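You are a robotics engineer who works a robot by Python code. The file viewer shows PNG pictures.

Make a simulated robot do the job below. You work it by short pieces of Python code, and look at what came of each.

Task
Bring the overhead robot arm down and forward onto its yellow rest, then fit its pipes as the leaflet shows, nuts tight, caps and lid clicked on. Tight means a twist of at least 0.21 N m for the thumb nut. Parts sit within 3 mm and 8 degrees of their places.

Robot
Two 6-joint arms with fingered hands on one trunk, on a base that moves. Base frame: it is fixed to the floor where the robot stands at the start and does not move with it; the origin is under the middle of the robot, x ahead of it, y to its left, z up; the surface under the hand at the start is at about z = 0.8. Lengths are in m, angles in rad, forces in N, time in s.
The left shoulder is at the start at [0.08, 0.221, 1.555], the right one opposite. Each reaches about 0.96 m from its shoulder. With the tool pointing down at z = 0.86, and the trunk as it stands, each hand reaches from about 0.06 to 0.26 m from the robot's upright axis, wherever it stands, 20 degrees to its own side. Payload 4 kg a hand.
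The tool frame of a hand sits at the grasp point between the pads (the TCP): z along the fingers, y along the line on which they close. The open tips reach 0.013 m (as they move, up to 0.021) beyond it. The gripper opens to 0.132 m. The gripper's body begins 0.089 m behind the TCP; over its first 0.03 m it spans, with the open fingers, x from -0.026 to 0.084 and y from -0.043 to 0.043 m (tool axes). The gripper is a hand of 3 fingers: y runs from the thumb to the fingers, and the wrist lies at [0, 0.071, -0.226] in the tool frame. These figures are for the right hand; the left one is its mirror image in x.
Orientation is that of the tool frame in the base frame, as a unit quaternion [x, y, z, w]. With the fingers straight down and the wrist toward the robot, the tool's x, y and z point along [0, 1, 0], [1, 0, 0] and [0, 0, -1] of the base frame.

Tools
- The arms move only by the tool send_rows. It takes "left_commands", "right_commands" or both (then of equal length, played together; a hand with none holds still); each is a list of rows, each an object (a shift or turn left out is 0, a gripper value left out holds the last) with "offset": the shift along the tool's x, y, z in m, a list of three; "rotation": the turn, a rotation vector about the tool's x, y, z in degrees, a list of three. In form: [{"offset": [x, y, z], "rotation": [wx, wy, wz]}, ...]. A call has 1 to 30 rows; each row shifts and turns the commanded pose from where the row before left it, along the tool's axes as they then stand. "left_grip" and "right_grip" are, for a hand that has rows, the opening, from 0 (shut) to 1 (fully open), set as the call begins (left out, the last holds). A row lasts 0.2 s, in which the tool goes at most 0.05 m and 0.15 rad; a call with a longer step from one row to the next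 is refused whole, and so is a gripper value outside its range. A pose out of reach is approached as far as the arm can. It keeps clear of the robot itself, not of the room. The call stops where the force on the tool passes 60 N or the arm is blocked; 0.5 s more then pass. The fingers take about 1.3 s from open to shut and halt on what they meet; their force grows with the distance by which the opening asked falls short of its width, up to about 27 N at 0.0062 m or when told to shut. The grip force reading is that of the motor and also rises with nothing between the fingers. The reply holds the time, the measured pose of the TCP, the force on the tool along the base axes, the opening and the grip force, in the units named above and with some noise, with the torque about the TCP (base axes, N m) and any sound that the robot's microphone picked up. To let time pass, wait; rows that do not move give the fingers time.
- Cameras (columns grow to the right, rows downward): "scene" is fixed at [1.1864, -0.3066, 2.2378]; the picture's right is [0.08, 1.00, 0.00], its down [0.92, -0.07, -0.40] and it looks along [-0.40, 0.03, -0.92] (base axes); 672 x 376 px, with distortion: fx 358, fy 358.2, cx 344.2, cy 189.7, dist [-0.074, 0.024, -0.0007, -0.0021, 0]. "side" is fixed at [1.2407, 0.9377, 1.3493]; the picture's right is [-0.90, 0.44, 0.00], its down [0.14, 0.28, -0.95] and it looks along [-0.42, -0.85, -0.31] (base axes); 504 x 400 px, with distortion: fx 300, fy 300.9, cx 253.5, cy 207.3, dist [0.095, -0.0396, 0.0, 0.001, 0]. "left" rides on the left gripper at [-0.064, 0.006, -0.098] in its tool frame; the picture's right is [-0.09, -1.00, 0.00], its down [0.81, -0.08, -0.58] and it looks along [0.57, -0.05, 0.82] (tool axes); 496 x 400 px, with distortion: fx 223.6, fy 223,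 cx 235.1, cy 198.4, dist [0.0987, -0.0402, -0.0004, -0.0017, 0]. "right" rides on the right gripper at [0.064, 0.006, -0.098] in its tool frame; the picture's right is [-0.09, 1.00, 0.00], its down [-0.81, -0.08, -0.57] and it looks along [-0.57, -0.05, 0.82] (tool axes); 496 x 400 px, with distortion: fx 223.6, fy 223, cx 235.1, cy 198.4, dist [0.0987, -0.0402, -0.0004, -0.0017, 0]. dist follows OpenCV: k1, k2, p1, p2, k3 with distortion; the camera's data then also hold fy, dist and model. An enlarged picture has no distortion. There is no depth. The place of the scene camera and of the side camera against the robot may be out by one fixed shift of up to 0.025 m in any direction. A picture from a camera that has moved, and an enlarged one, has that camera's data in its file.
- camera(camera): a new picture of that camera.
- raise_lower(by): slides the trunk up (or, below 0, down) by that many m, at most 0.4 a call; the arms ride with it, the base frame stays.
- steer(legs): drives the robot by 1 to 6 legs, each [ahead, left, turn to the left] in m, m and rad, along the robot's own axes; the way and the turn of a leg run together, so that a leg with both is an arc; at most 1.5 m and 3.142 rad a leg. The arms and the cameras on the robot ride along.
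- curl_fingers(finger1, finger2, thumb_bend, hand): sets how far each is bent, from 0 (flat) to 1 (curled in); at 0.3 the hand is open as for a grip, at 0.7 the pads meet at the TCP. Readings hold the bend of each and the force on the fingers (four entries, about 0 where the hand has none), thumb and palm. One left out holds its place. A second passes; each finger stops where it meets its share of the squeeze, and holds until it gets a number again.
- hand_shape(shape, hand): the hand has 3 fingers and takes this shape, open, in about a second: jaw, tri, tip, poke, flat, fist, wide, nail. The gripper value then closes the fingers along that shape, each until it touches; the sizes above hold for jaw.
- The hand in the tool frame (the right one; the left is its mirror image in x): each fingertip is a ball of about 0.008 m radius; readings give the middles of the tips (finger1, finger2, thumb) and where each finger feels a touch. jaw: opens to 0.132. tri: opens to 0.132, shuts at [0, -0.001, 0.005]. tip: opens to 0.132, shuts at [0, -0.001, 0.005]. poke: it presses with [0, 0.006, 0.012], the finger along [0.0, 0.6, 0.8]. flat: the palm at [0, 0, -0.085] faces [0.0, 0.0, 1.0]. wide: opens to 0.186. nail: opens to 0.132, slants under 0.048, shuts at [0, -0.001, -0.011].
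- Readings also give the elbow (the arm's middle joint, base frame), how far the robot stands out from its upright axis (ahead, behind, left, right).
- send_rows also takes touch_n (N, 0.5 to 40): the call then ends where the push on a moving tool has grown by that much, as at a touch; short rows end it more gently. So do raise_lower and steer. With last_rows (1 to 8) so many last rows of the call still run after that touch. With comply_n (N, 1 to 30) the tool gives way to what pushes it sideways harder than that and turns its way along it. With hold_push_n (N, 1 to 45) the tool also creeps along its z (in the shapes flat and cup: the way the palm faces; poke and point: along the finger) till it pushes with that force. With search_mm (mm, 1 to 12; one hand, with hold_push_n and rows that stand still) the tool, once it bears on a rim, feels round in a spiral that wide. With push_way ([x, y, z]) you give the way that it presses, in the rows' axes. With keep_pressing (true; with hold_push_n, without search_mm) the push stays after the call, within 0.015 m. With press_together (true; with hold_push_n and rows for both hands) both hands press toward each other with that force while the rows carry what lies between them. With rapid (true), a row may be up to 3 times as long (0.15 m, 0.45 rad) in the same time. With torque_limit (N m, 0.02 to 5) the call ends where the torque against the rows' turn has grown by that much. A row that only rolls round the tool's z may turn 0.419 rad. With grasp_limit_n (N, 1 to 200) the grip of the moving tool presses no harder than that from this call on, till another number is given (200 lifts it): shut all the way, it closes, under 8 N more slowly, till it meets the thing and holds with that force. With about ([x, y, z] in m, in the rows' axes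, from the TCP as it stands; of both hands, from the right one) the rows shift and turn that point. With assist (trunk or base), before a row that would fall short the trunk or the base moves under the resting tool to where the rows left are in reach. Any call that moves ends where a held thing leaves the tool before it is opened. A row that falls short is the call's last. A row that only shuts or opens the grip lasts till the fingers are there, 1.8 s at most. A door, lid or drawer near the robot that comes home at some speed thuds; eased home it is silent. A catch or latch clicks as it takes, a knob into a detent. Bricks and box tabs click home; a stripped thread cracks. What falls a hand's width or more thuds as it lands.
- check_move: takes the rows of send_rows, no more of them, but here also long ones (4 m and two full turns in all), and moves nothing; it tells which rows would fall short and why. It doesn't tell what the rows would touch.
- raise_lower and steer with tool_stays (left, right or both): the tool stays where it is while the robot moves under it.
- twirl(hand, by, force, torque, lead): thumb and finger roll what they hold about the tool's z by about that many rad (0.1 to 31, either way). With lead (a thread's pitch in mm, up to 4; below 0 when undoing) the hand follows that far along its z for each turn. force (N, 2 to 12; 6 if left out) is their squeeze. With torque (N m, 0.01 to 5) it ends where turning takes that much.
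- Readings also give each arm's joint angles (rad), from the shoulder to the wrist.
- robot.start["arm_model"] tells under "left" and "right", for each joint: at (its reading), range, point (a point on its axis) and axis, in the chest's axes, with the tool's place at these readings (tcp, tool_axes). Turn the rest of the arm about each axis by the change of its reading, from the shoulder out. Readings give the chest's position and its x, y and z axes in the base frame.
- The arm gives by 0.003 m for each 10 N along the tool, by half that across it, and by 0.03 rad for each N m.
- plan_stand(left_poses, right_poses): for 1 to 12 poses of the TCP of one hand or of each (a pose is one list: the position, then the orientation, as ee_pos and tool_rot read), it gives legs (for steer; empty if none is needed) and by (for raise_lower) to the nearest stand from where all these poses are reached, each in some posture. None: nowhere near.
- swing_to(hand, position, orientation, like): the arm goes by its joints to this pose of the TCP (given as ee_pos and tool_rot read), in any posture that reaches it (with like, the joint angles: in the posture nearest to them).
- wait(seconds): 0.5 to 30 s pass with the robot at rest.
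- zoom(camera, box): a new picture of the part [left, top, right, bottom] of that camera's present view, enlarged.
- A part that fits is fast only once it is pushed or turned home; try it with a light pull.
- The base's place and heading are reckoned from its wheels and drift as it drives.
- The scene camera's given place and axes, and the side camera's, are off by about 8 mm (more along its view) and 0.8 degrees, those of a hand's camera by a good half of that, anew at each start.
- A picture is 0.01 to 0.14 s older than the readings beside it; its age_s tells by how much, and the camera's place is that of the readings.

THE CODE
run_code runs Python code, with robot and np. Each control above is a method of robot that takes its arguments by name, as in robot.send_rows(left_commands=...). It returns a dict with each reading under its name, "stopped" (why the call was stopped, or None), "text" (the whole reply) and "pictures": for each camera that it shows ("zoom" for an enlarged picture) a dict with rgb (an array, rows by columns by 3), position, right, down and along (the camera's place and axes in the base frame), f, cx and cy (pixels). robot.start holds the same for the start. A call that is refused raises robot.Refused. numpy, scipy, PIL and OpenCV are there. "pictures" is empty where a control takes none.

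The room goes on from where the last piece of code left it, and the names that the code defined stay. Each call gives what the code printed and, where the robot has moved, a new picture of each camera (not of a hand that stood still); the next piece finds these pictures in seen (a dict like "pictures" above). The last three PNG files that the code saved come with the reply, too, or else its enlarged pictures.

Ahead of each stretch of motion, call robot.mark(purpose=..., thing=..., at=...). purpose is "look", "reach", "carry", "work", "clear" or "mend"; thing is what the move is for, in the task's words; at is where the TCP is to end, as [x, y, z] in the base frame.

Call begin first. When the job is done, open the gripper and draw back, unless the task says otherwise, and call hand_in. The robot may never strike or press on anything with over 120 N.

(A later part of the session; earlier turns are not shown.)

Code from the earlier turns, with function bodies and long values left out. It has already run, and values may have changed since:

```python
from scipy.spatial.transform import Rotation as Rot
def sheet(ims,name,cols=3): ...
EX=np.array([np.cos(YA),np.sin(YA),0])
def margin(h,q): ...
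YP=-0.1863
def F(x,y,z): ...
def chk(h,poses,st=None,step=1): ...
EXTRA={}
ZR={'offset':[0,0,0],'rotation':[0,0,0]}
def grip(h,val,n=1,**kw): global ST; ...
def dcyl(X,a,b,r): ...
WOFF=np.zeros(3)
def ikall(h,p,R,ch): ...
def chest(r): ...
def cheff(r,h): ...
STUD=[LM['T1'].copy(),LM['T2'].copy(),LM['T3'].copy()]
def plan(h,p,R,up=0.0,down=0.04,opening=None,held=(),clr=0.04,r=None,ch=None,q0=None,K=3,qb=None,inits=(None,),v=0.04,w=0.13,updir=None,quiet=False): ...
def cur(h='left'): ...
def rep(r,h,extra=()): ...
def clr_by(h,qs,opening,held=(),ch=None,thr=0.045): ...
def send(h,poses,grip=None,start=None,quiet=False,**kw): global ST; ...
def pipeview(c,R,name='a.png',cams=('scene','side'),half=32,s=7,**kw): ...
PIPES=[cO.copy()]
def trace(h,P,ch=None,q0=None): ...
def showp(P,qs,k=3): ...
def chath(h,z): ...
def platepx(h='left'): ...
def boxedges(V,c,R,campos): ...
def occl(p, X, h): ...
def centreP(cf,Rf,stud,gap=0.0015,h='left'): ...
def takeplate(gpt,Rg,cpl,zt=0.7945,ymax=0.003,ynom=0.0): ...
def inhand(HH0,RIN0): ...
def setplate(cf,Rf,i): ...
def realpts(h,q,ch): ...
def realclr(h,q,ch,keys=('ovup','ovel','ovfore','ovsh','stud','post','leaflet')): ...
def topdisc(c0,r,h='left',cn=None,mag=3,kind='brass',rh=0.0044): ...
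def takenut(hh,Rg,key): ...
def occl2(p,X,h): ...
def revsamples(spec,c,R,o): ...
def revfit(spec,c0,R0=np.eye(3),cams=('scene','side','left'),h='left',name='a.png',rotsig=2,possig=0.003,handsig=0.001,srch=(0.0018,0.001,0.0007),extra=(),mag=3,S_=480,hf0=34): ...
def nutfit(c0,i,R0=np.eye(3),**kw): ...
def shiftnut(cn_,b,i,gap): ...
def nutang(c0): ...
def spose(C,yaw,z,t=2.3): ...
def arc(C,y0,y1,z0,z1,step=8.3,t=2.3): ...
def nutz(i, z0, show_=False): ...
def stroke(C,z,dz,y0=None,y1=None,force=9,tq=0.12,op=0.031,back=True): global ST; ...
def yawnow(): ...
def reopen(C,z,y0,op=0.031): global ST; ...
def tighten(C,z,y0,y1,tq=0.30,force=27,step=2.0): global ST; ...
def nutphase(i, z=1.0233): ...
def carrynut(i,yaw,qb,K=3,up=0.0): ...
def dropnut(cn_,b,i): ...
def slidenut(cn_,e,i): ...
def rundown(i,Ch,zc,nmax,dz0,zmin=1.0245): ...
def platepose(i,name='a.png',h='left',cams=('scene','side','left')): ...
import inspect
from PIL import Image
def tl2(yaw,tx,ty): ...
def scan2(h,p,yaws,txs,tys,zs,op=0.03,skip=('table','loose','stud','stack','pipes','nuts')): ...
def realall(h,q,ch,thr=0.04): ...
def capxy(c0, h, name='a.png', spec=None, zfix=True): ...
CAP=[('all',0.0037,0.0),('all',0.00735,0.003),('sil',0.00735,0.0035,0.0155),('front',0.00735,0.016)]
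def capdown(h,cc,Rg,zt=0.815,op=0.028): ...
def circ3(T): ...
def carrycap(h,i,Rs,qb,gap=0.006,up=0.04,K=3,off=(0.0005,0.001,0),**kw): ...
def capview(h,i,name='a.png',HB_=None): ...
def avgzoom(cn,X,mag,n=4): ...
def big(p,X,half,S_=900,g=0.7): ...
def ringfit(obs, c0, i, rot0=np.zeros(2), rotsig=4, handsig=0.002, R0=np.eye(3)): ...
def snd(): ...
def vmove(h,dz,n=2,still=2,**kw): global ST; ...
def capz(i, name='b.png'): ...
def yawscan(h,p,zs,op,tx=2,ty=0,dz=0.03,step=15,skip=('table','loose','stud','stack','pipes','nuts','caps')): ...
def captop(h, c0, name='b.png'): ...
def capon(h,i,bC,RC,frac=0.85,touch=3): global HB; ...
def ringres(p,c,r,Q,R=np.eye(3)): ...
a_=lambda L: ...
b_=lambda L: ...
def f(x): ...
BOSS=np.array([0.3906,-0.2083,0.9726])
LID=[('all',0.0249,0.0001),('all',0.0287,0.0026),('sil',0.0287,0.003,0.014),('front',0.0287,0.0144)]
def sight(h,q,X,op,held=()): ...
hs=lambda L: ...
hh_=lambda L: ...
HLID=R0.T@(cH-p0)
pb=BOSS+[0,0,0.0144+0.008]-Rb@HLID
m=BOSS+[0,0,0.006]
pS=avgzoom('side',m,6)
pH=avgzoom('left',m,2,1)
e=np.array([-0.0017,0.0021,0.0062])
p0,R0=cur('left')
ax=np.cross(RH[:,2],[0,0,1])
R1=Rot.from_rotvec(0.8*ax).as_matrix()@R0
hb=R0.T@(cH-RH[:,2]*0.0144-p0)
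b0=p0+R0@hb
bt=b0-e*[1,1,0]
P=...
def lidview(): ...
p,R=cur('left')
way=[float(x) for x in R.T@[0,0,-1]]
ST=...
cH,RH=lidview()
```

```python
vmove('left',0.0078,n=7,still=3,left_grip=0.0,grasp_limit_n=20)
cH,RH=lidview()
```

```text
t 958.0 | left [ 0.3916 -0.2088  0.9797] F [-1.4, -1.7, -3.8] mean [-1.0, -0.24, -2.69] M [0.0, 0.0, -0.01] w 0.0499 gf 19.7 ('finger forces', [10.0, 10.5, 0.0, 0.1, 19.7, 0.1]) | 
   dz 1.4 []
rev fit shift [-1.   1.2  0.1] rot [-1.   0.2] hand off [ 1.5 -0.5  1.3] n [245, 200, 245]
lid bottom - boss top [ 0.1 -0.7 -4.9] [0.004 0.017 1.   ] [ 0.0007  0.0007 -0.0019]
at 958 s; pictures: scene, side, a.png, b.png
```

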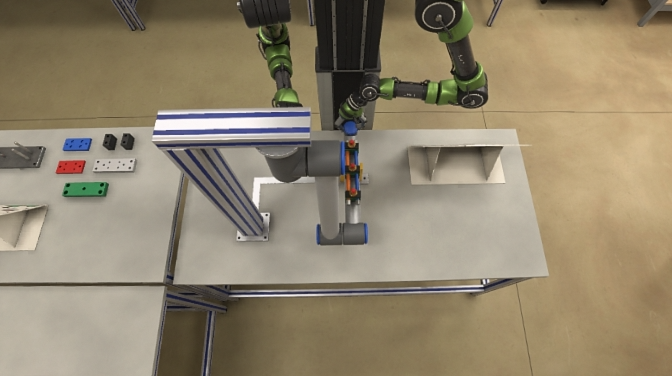

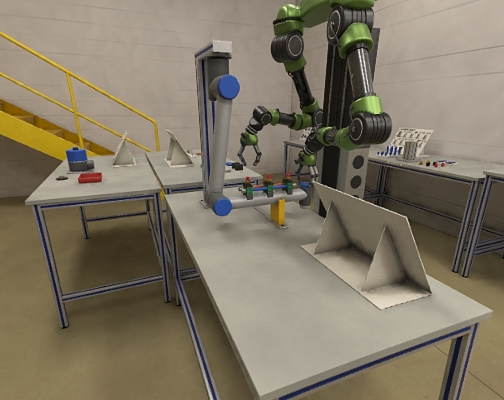

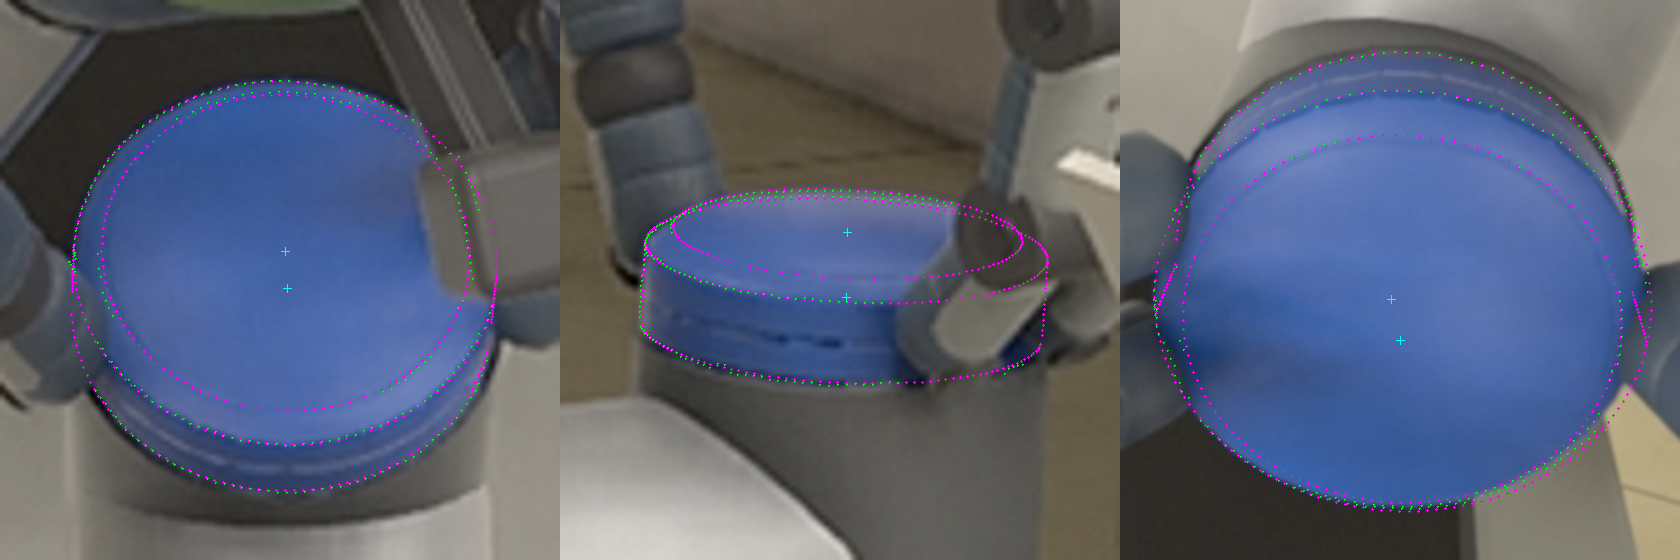

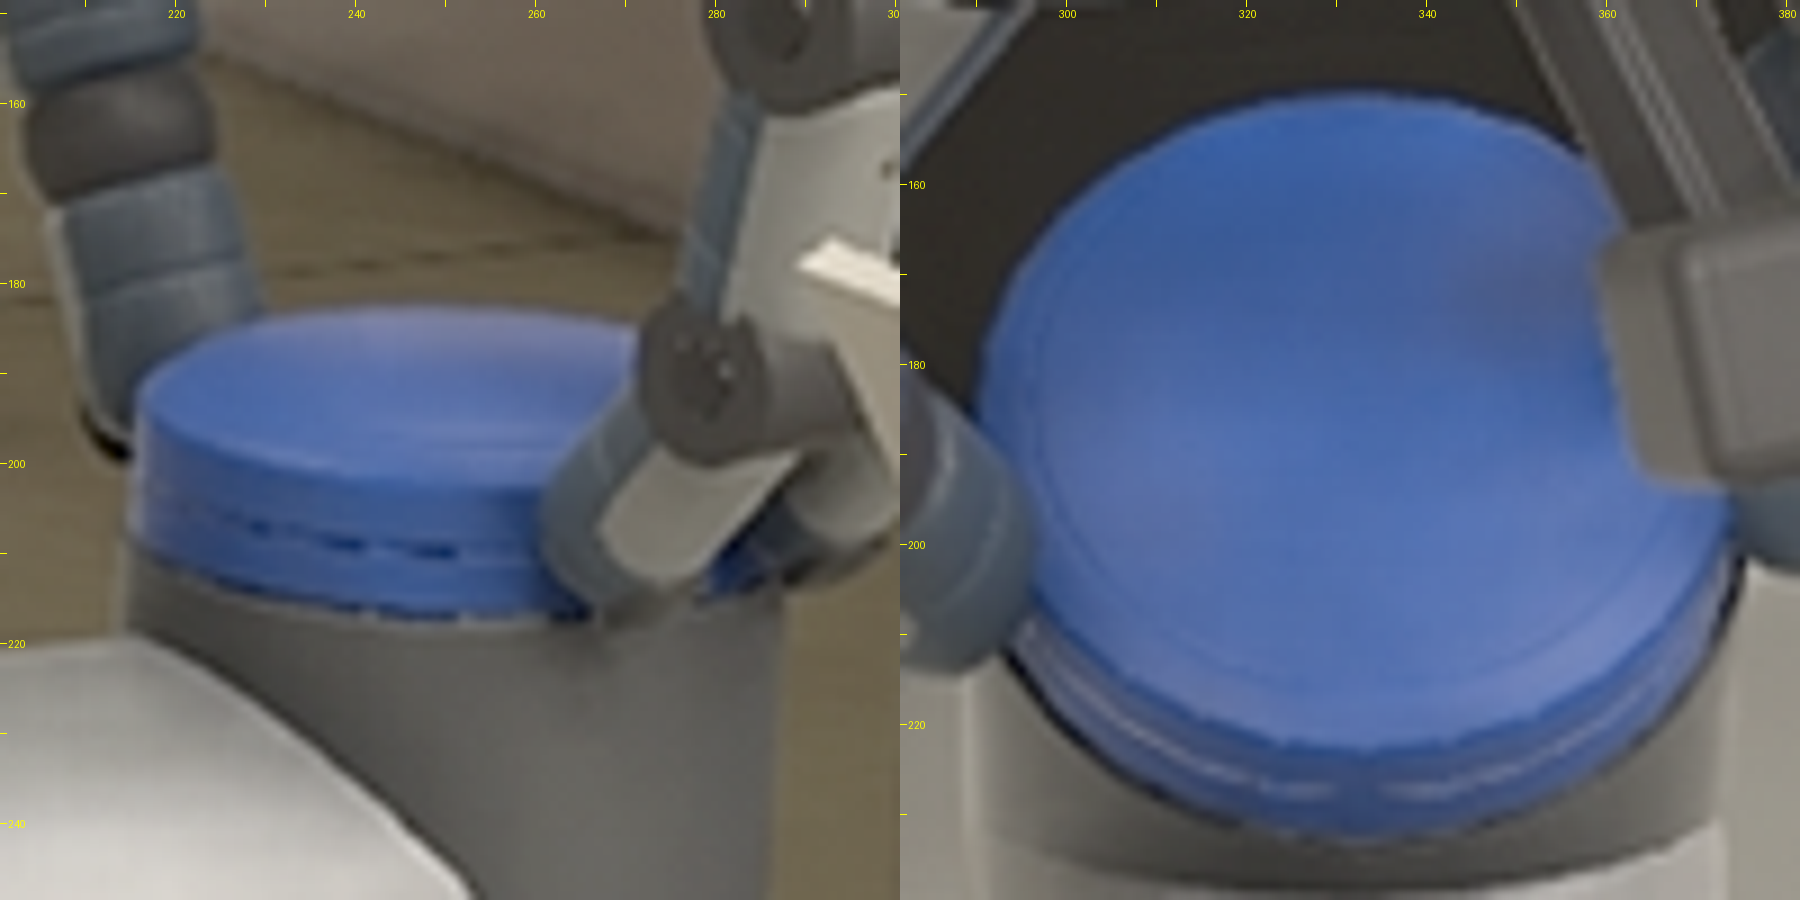

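```python
robot.mark(purpose='clear',thing='blue lid',at=[0.47,-0.07,1.04])
grip('left',0.078/0.132,n=2);print(snd())
cH,RH=lidview()
chN=cheff(ST,'left')
for pw in([0.44,-0.065,1.03],[0.47,-0.07,1.04],[0.50,-0.06,1.04],[0.55,-0.05,1.04],[0.60,-0.04,1.04]):
    for yw in(130,145,160,175):
      for tx in(0,10):
        for q in ikall('left',np.array(pw),tl2(yw,tx,0),chN):
            if q[4]<0 and margin('left',q).min()>0.1:print(pw,yw,tx,margin('left',q).min().round(2),{k:v[0] for k,v in clr_by('left',[q],0.078,thr=0.085).items()},[round(sight('left',q,X,0.078),3) for X in(BOSS,STUD[0],STUD[1])])
```

```text
t 959.6 | left [ 0.3913 -0.2091  0.9816] F [0.1, 0.4, 0.4] mean [-0.33, -0.02, -0.65] M [-0.01, -0.01, 0.05] w 0.0764 gf 0.1 ('finger forces', [0.1, 0.1, 0.1, 0.1, 0.0, 0.1]) ('fingertips', [[-0.0121, 0.0461, 0.0042], [0.0125, 0.0467, 0.0062], [-0.0002, -0.0482, 0.0046]]) | 
[]
rev fit shift [ 0.1 -0.7  0.2] rot [-1.   0.4] hand off [ 1.2  0.5 -0.8] n [279, 253, 263]
lid bottom - boss top [-0.  -0.9 -4.7] [0.007 0.017 1.   ] [ 0.0013  0.     -0.0022]
[0.44, -0.065, 1.03] 130 10 0.13 {'leaflet': 0.085, 'stack': 0.072, 'pipes': 0.085, 'nuts': 0.083} [np.float64(0.002), np.float64(0.057), np.float64(0.142)]
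[0.44, -0.065, 1.03] 145 10 0.14 {'leaflet': 0.08, 'stack': 0.083} [np.float64(-0.001), np.float64(0.054), np.float64(0.138)]
[0.44, -0.065, 1.03] 160 10 0.14 {'leaflet': 0.082} [np.float64(-0.004), np.float64(0.054), np.float64(0.137)]
[0.44, -0.065, 1.03] 175 10 0.14 {} [np.float64(-0.002), np.float64(0.059), np.float64(0.141)]
[0.47, -0.07, 1.04] 145 0 0.13 {'leaflet': 0.079} [np.float64(0.028), np.float64(0.029), np.float64(0.112)]
[0.47, -0.07, 1.04] 145 10 0.12 {'leaflet': 0.081, 'stack': 0.084} [np.float64(0.023), np.float64(0.027), np.float64(0.109)]
[0.47, -0.07, 1.04] 160 0 0.13 {'leaflet': 0.082} [np.float64(0.025), np.float64(0.03), np.float64(0.113)]
[0.47, -0.07, 1.04] 160 10 0.12 {'leaflet': 0.078} [np.float64(0.02), np.float64(0.03), np.float64(0.11)]
[0.47, -0.07, 1.04] 175 0 0.14 {'column': 0.082} [np.float64(0.019), np.float64(0.036), np.float64(0.117)]
[0.47, -0.07, 1.04] 175 10 0.12 {'leaflet': 0.081} [np.float64(0.015), np.float64(0.033), np.float64(0.114)]
[0.5, -0.06, 1.04] 130 0 0.13 {'leaflet': 0.059, 'column': 0.051} [np.float64(0.035), np.float64(0.012), np.float64(0.094)]
[0.5, -0.06, 1.04] 130 10 0.13 {'leaflet': 0.061} [np.float64(0.037), np.float64(0.012), np.float64(0.092)]
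[0.5, -0.06, 1.04] 160 0 0.13 {'leaflet': 0.068} [np.float64(0.038), np.float64(0.012), np.float64(0.091)]
[0.5, -0.06, 1.04] 160 10 0.13 {'leaflet': 0.068} [np.float64(0.037), np.float64(0.01), np.float64(0.088)]
[0.5, -0.06, 1.04] 175 0 0.14 {'leaflet': 0.072} [np.float64(0.033), np.float64(0.017), np.float64(0.095)]
[0.5, -0.06, 1.04] 175 10 0.13 {'leaflet': 0.067} [np.float64(0.032), np.float64(0.013), np.float64(0.092)]
[0.55, -0.05, 1.04] 130 0 0.17 {'leaflet': 0.03, 'column': 0.002} [np.float64(-0.001), np.float64(0.006), np.float64(0.055)]
[0.55, -0.05, 1.04] 130 10 0.17 {'leaflet': 0.033, 'column': 0.057} [np.float64(0.003), np.float64(0.009), np.float64(0.053)]
[0.55, -0.05, 1.04] 145 0 0.16 {'leaflet': 0.041, 'column': 0.04} [np.float64(0.004), np.float64(0.009), np.float64(0.052)]
[0.55, -0.05, 1.04] 145 10 0.17 {'leaflet': 0.044, 'column': 0.07} [np.float64(0.008), np.float64(0.01), np.float64(0.049)]
[0.55, -0.05, 1.04] 175 0 0.16 {'leaflet': 0.063} [np.float64(0.006), np.float64(0.001), np.float64(0.057)]
[0.55, -0.05, 1.04] 175 10 0.17 {'leaflet': 0.067} [np.float64(0.012), np.float64(0.002), np.float64(0.052)]
[0.6, -0.04, 1.04] 130 0 0.23 {'leaflet': 0.033, 'column': -0.006} [np.float64(0.013), np.float64(0.03), np.float64(0.017)]
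[0.6, -0.04, 1.04] 130 10 0.24 {'leaflet': 0.037, 'column': 0.029} [np.float64(0.014), np.float64(0.028), np.float64(0.015)]
[0.6, -0.04, 1.04] 145 0 0.21 {'leaflet': 0.032, 'column': 0.011} [np.float64(0.012), np.float64(0.029), np.float64(0.015)]
[0.6, -0.04, 1.04] 145 10 0.23 {'leaflet': 0.036, 'column': 0.035} [np.float64(0.015), np.float64(0.03), np.float64(0.01)]
[0.6, -0.04, 1.04] 160 0 0.11 {'leaflet': 0.04, 'column': 0.038} [np.float64(0.014), np.float64(0.034), np.float64(0.017)]
at 960 s; pictures: scene, left, side, a.png, b.png
```

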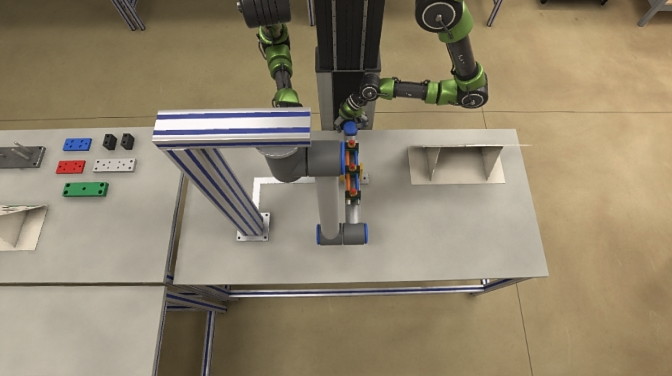

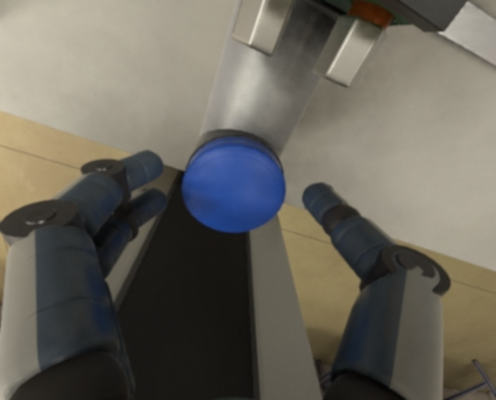

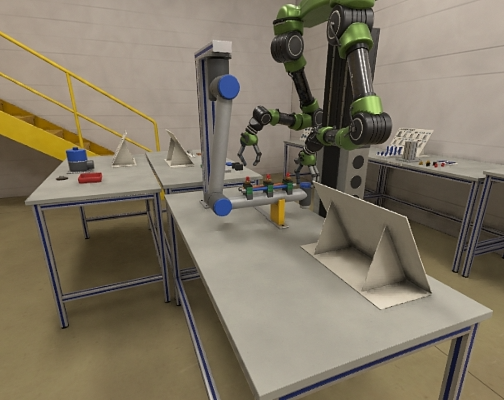

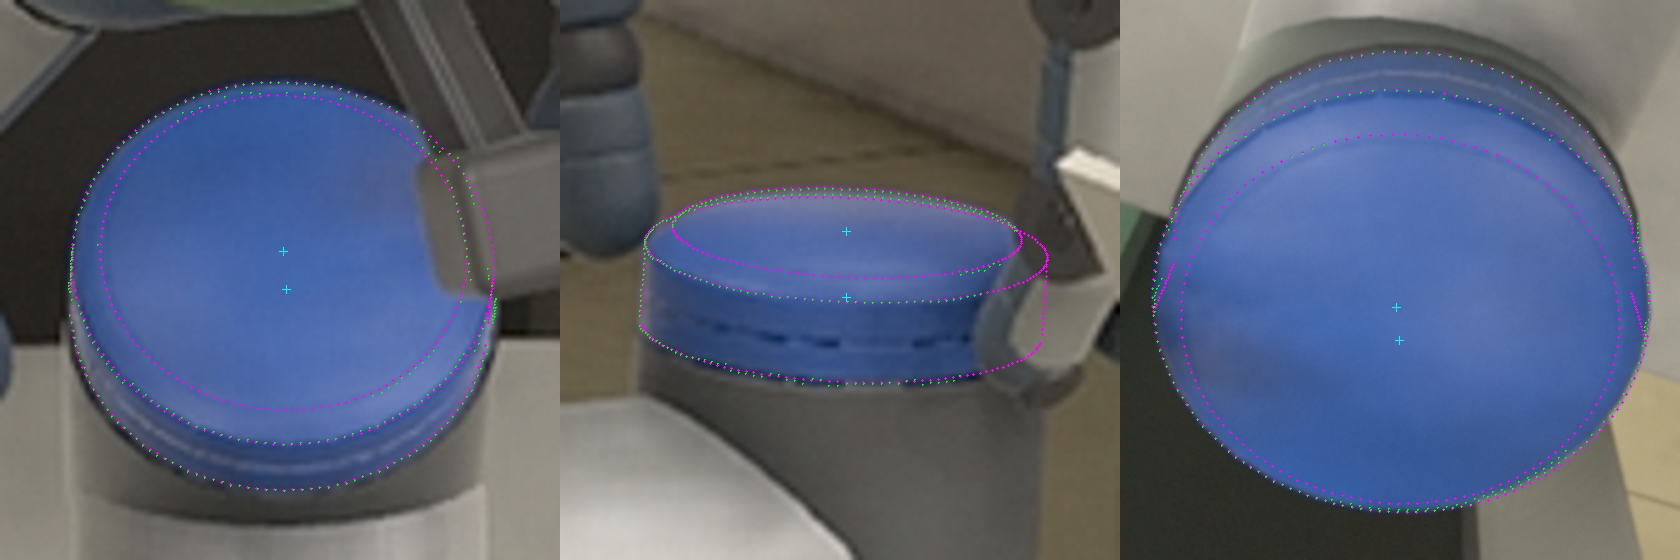

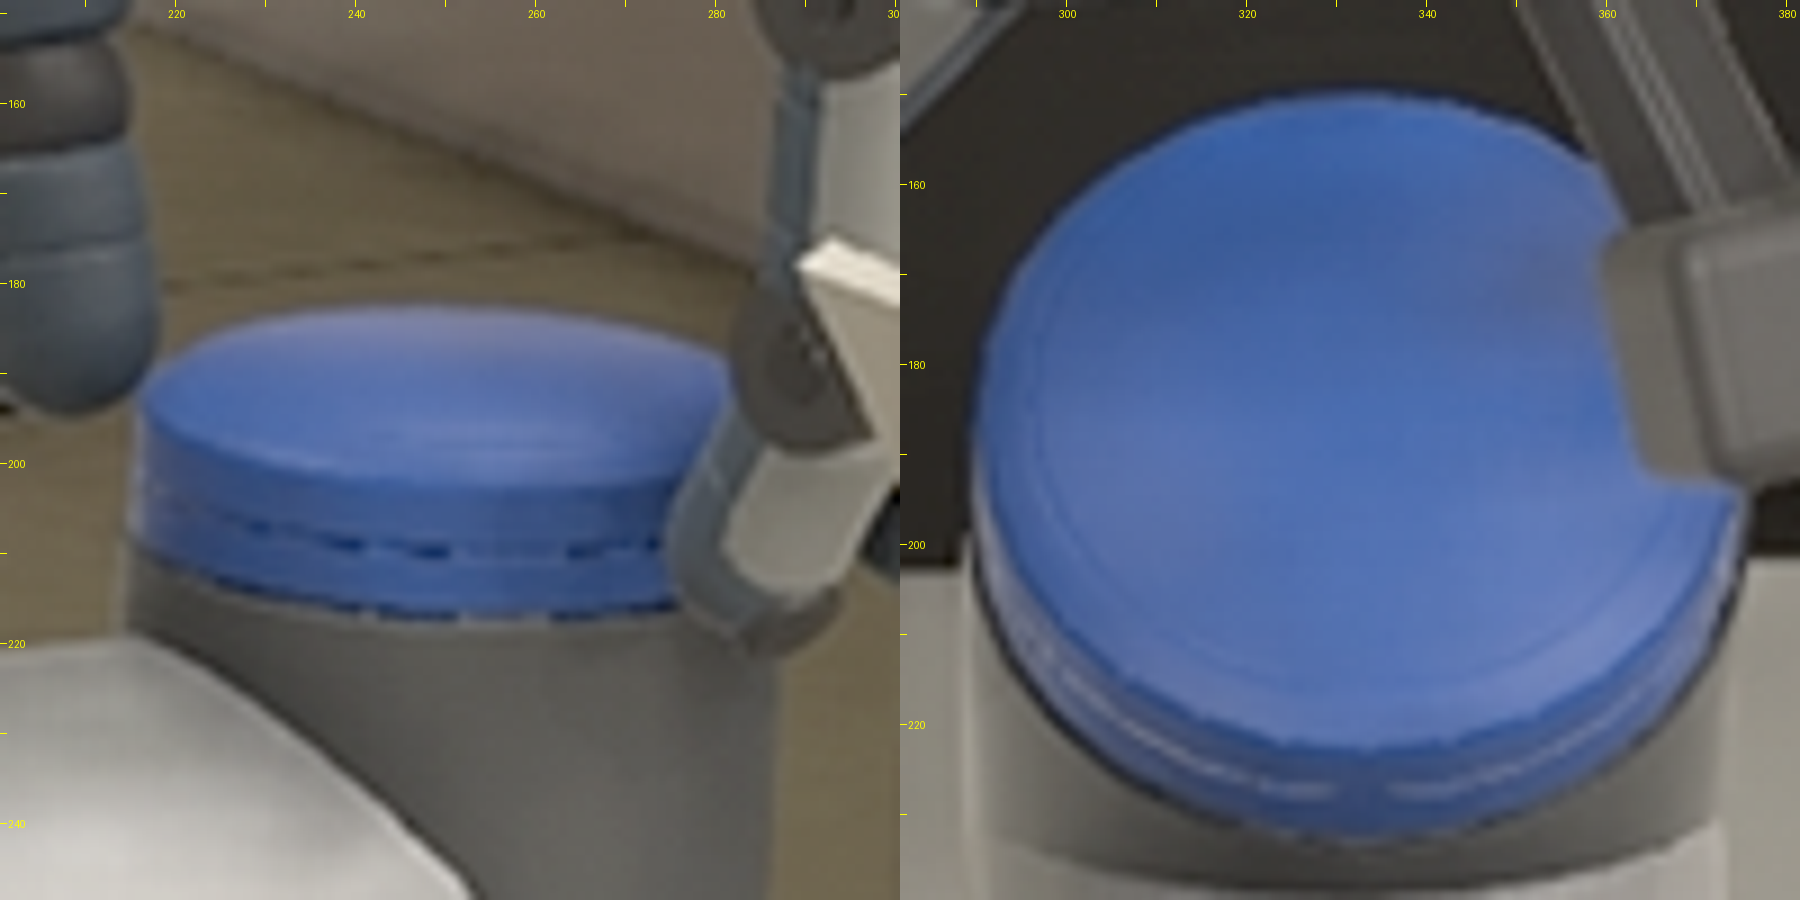

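```python
EXTRA['lid']=lambda X:dcyl(X,BOSS-[0,0,0.005],BOSS+[0,0,0.0105],0.029)
pw=np.array([0.468,-0.068,1.04]);Rw=tl2(152,3,0);qb=[q for q in ikall('left',pw,Rw,cheff(ST,'left')) if q[4]<0][0]
P,qs=plan('left',pw,Rw,up=0.04,down=0,opening=0.078,clr=0.05,qb=qb,v=0.04,w=0.12,K=2)
cl=clr_by('left',qs[1:],0.078,thr=0.06);print(cl);showp(P,qs,1);t=chk('left',P);print(t)
if 'every row' in t and min([1]+[v[0] for v in cl.values()])>0.018:
    p0,R0=cur('left');send('left',[(p0+[0,0,0.007],R0)]+P,start=(p0,R0));print(snd(),chest(ST)[0])
    c=np.array([0.57,-0.22,0.98]);ims=[]
    for cn,X,mag in(('side',c,3),('scene',c,3.5),('side',STUD[1]-[0,0,0.04],6),('scene',STUD[1]-[0,0,0.03],6)):
        p=avgzoom(cn,X,mag,2);im=Image.fromarray((255*(p['rgb']/255.)**0.8).astype(np.uint8));ims.append(im.resize((950,int(950*im.size[1]/im.size[0])),Image.BICUBIC))
    W=Image.new('RGB',(1900,1500))
    for i,m in enumerate(ims):W.paste(m,(950*(i%2),750*(i//2)))
    W.save('a.png')
```

```text
rows 10 len 0.187 free (0.03, 0, 'finger', 'lid') all (0.016, 0, 'finger', 'lid') margin [0.14 0.15 0.12 2.33 0.95 0.36] |j6|min 0.93 qend [-1.27 -0.99  2.45 -0.53 -1.06 -2.14] zmax 1.045
{'ovwr': (0.046, 0, 'finger'), 'stud': (0.059, 2, 'finger'), 'stack': (0.05, 3, 'finger'), 'pipes': (0.05, 2, 'finger'), 'nuts': (0.054, 1, 'finger'), 'caps': (0.051, 2, 'finger'), 'lid': (0.035, 0, 'finger'), 'column': (0.058, 0, 'wrist')}
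   [ 0.391 -0.209  1.003] [-1.71 -0.64  2.23 -0.31 -0.98 -2.64] tilt 1 yaw 102
   [ 0.395 -0.194  1.03 ] [-1.72 -0.71  2.34 -0.33 -1.   -2.58] tilt 1 yaw 105
   [ 0.401 -0.164  1.045] [-1.72 -0.83  2.41 -0.4  -0.95 -2.42] tilt 4 yaw 111
   [ 0.406 -0.133  1.041] [-1.73 -0.92  2.43 -0.45 -0.93 -2.26] tilt 5 yaw 117
   [ 0.413 -0.108  1.03 ] [-1.7  -0.97  2.41 -0.48 -0.93 -2.15] tilt 6 yaw 123
   [ 0.423 -0.091  1.024] [-1.64 -0.99  2.4  -0.5  -0.95 -2.09] tilt 6 yaw 130
   [ 0.436 -0.083  1.025] [-1.55 -1.    2.4  -0.52 -0.98 -2.08] tilt 5 yaw 136
   [ 0.449 -0.077  1.03 ] [-1.44 -1.    2.42 -0.52 -1.01 -2.09] tilt 4 yaw 143
   [ 0.463 -0.071  1.037] [-1.32 -0.99  2.44 -0.53 -1.05 -2.12] tilt 3 yaw 149
   [ 0.468 -0.068  1.04 ] [-1.27 -0.99  2.45 -0.53 -1.06 -2.14] tilt 3 yaw 152
   [ 0.468 -0.068  1.04 ] [-1.27 -0.99  2.45 -0.53 -1.06 -2.14] tilt 3 yaw 152
every row is in reach
t 962.3 | left [ 0.4671 -0.0689  1.0419] F [0.3, 0.5, -0.3] mean None M [-0.01, 0.0, 0.02] w 0.0764 gf 0.0 | 
   at [ 0.4671 -0.0691  1.0414] err [-0.9 -1.1  1.4] mm [ 0.08  0.13 -0.26] deg
[] [ 0.3139 -0.2122  1.5822]
at 962 s; pictures: scene, left, side, a.png
```

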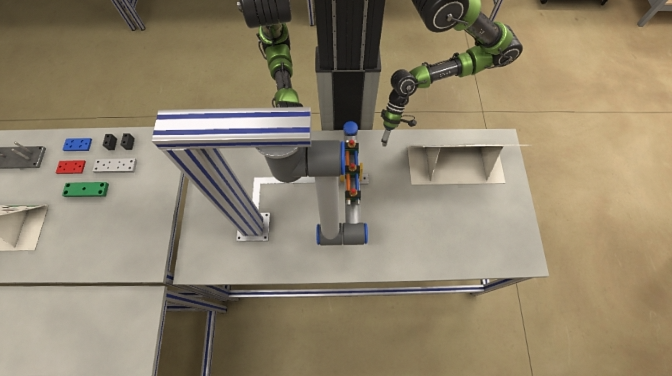

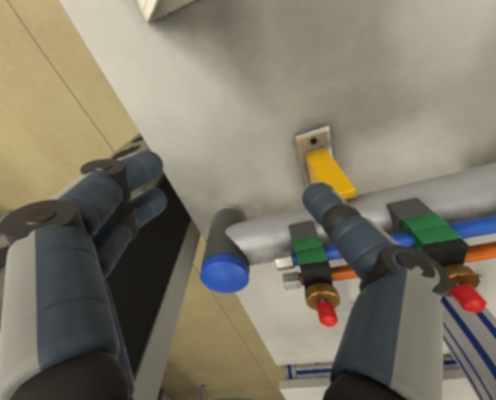

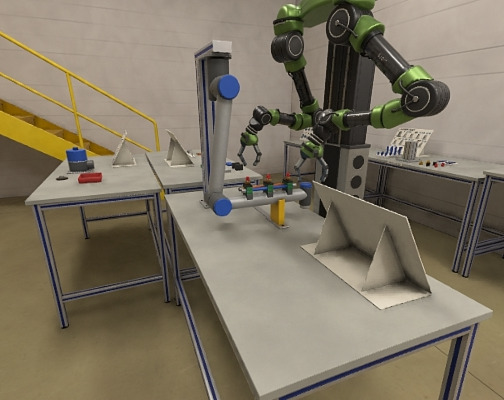

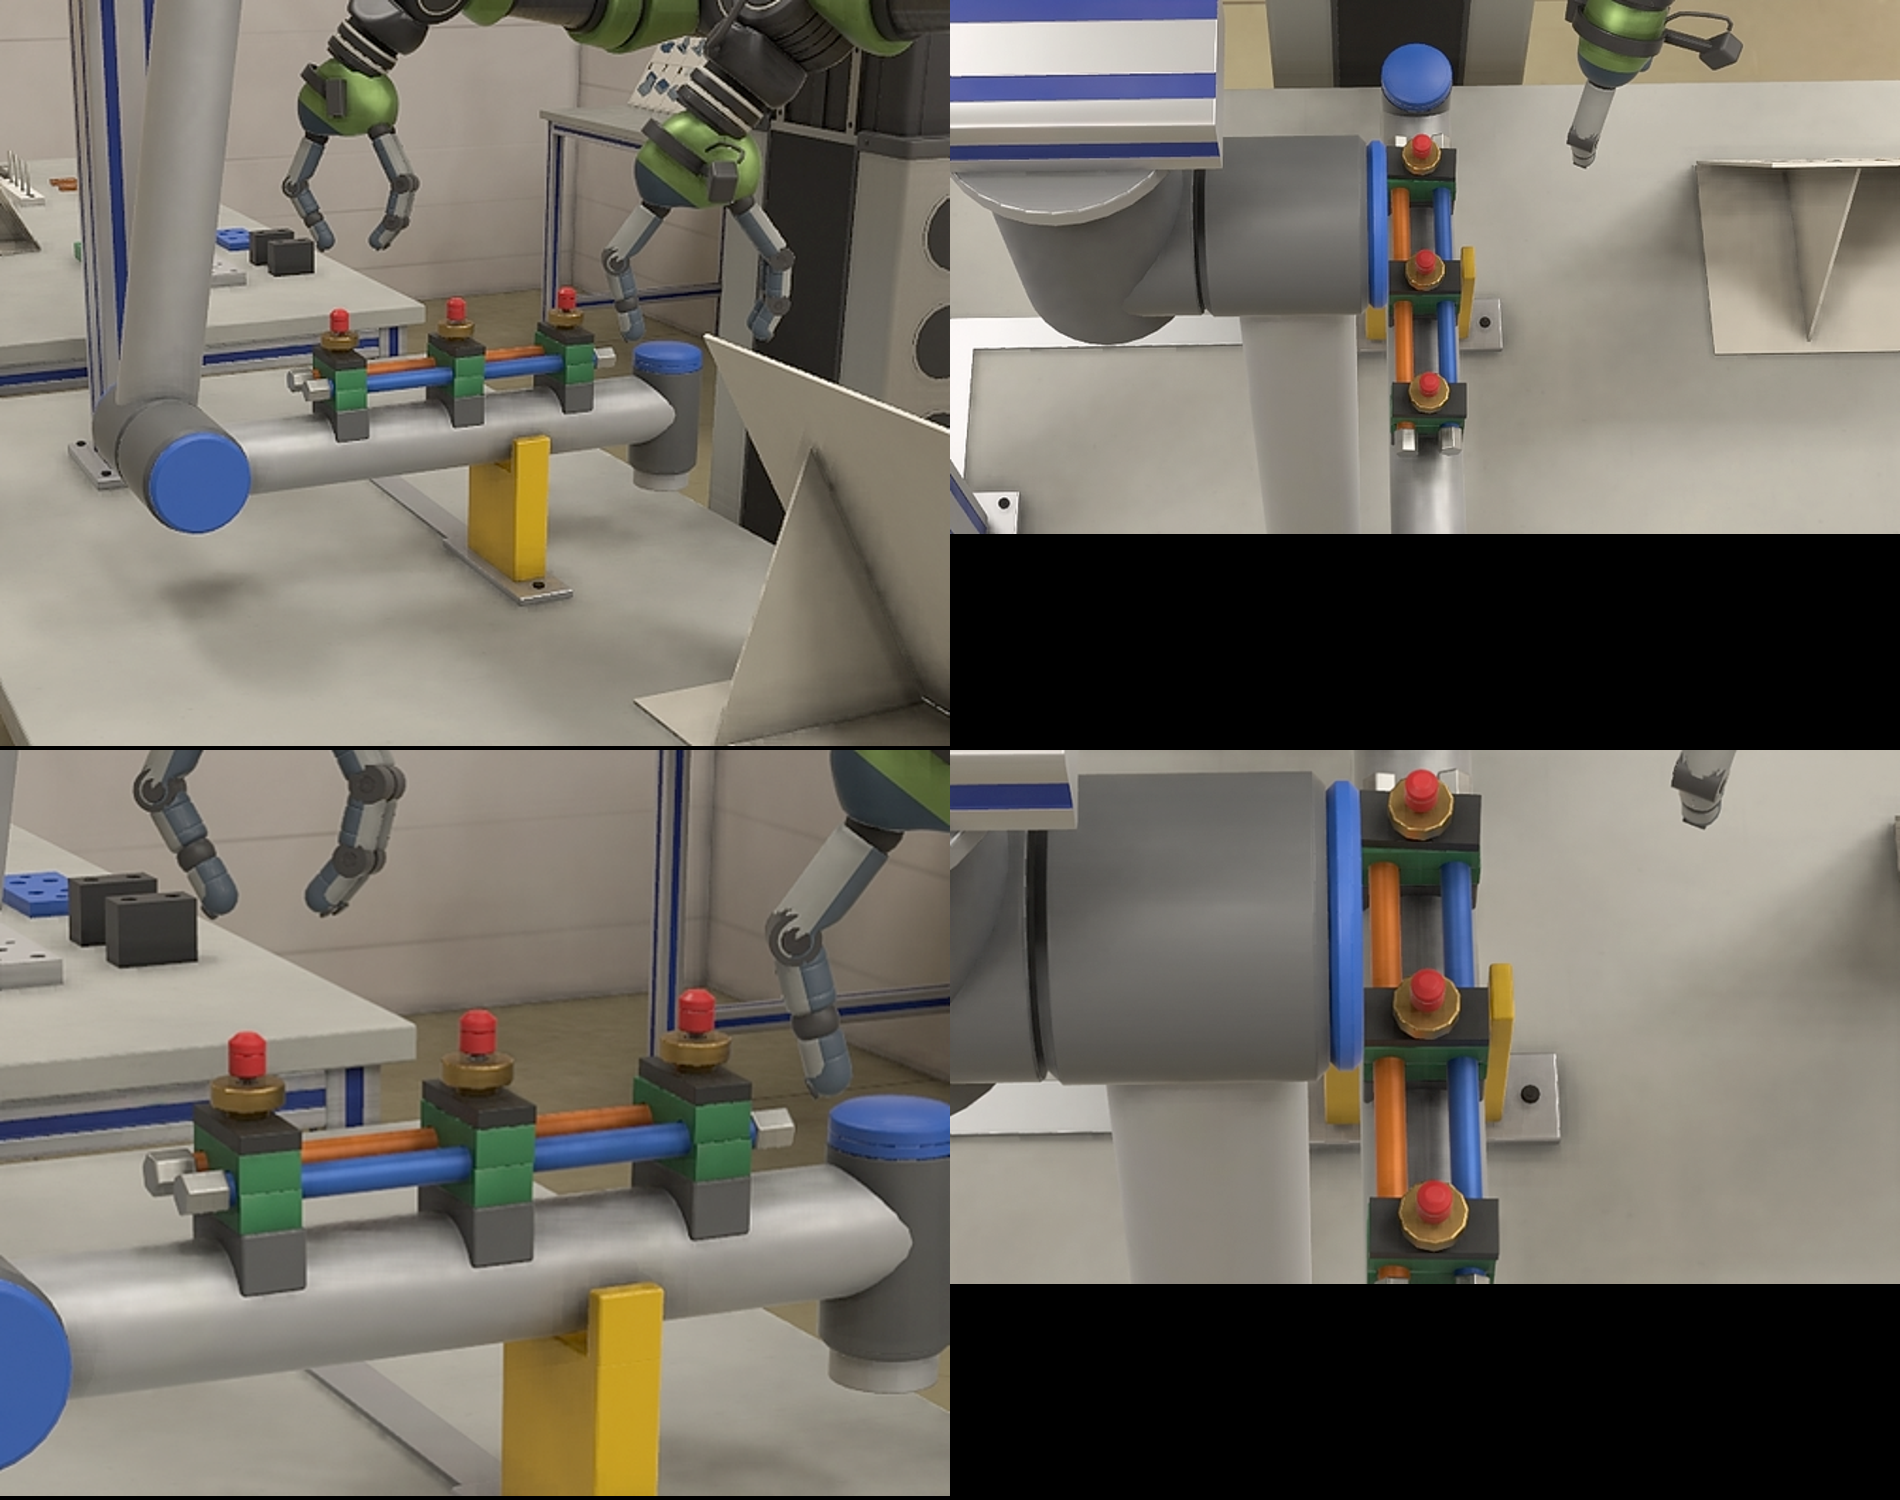

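```python
for i in range(3):
    platepose(i,cams=('scene','side'),h=None,name='c.png');print('  nut top',round(nutz(i,1.0232),4),'cap top',capz(i)[0])
    c,R=revfit(CAP,np.r_[STUD[i][:2],1.042],cams=('scene','side'),h=None,rotsig=3,possig=0.002,name='c.png',hf0=24,S_=400);print('  cap off',((c-STUD[i])*1000).round(1),R[:,2].round(3))
c,R=revfit(LID,BOSS+[0,0,0.0095],cams=('scene','side'),h=None,rotsig=2,possig=0.003,name='c.png');print('lid',((c-R[:,2]*0.0144-BOSS)*1000).round(1),R[:,2].round(3))
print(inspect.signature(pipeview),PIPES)
# pipe ends against the outer clamps, and the forearm in its rest
ims=[big(avgzoom('side',X,6,2),X,50,600) for X in(np.r_[STUD[2][:2],0.985]+0.02*EX,np.r_[STUD[0][:2],0.985]-0.02*EX,F(0.552,YP,0.905)+WOFF)]
ims+=[big(avgzoom('scene',X,6,2),X,50,600) for X in(np.r_[STUD[2][:2],0.995]+0.015*EX,np.r_[STUD[0][:2],1.0]-0.005*EX)]+[big(avgzoom('right',F(0.552,YP,0.905)+WOFF,3,1),F(0.552,YP,0.905)+WOFF,150,600)]
sheet(ims,'a.png',3)
```

```text
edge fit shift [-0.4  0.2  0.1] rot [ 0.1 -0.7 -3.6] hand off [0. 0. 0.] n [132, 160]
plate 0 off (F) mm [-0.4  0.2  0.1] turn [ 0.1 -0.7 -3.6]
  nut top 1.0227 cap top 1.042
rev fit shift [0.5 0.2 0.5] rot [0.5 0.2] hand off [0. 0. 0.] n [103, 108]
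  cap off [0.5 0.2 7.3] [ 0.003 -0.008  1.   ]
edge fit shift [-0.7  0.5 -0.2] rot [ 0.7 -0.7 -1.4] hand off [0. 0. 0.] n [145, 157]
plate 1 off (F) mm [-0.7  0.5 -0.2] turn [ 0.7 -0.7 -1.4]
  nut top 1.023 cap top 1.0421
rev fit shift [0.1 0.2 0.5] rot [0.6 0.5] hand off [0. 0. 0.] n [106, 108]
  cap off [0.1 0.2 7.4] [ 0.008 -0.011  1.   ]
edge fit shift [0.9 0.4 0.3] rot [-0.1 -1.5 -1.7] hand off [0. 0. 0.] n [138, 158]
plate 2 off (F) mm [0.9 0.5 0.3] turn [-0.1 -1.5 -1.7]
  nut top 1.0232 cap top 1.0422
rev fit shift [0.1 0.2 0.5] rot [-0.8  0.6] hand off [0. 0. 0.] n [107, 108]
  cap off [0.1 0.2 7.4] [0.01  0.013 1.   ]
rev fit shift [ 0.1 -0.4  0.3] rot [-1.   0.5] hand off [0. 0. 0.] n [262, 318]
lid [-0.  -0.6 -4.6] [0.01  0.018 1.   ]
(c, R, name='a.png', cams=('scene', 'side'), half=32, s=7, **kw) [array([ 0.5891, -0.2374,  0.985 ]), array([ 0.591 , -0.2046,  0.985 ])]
at 962 s; pictures: c.png, a.png
```

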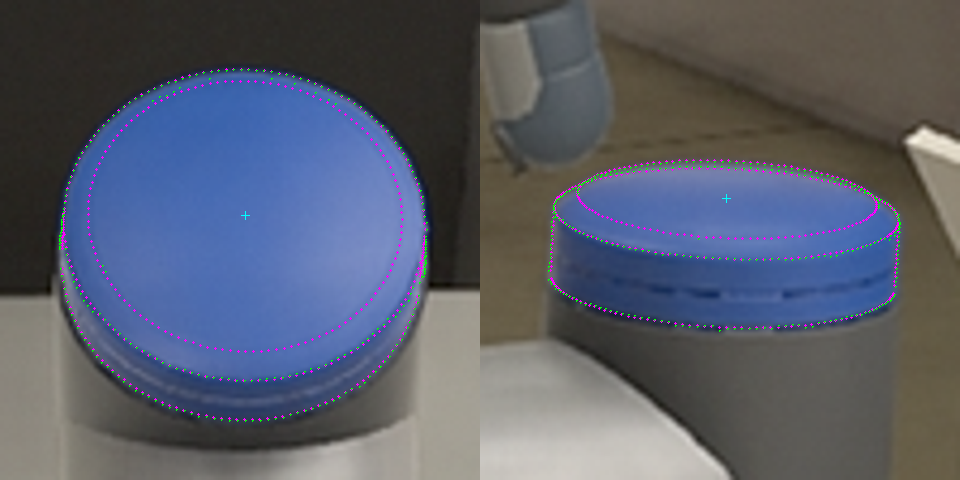

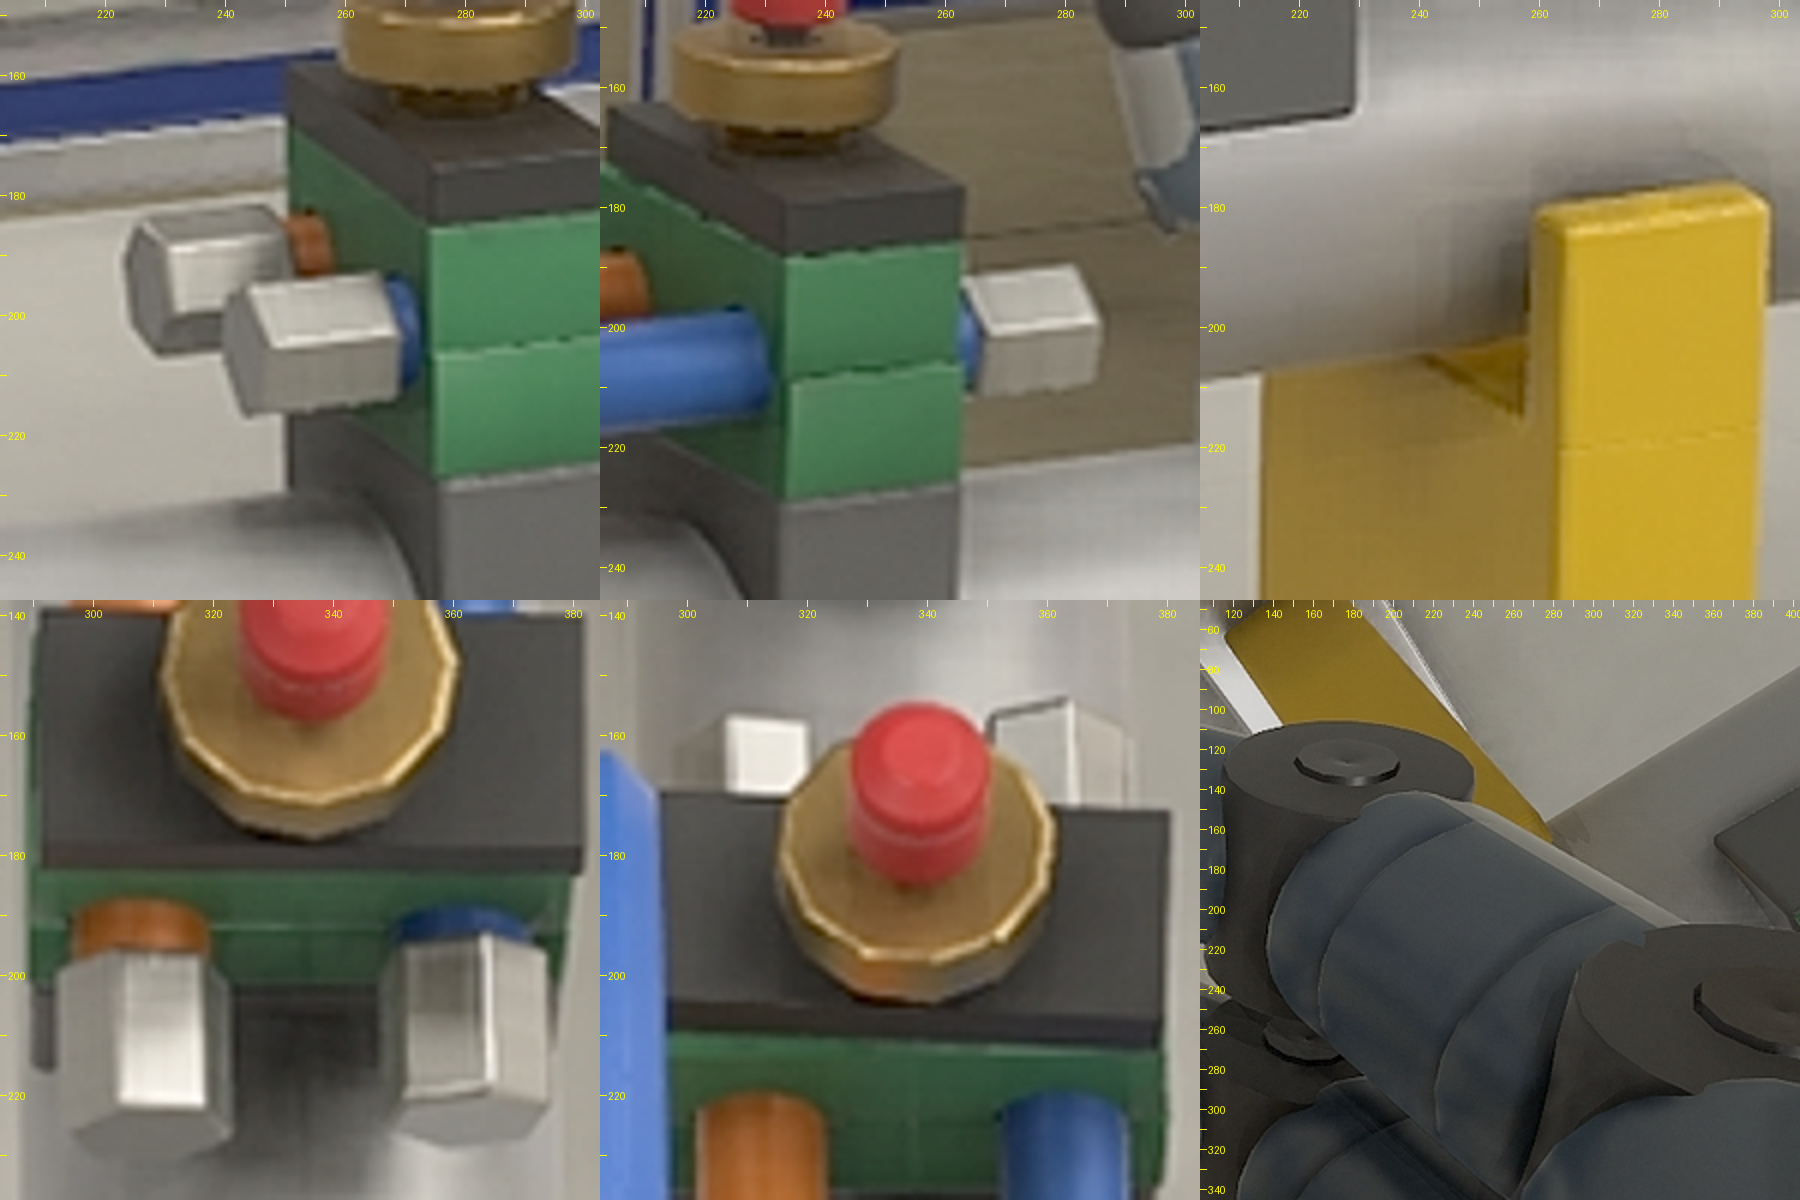

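Request:
hand_in()

```text
Handed in.
```

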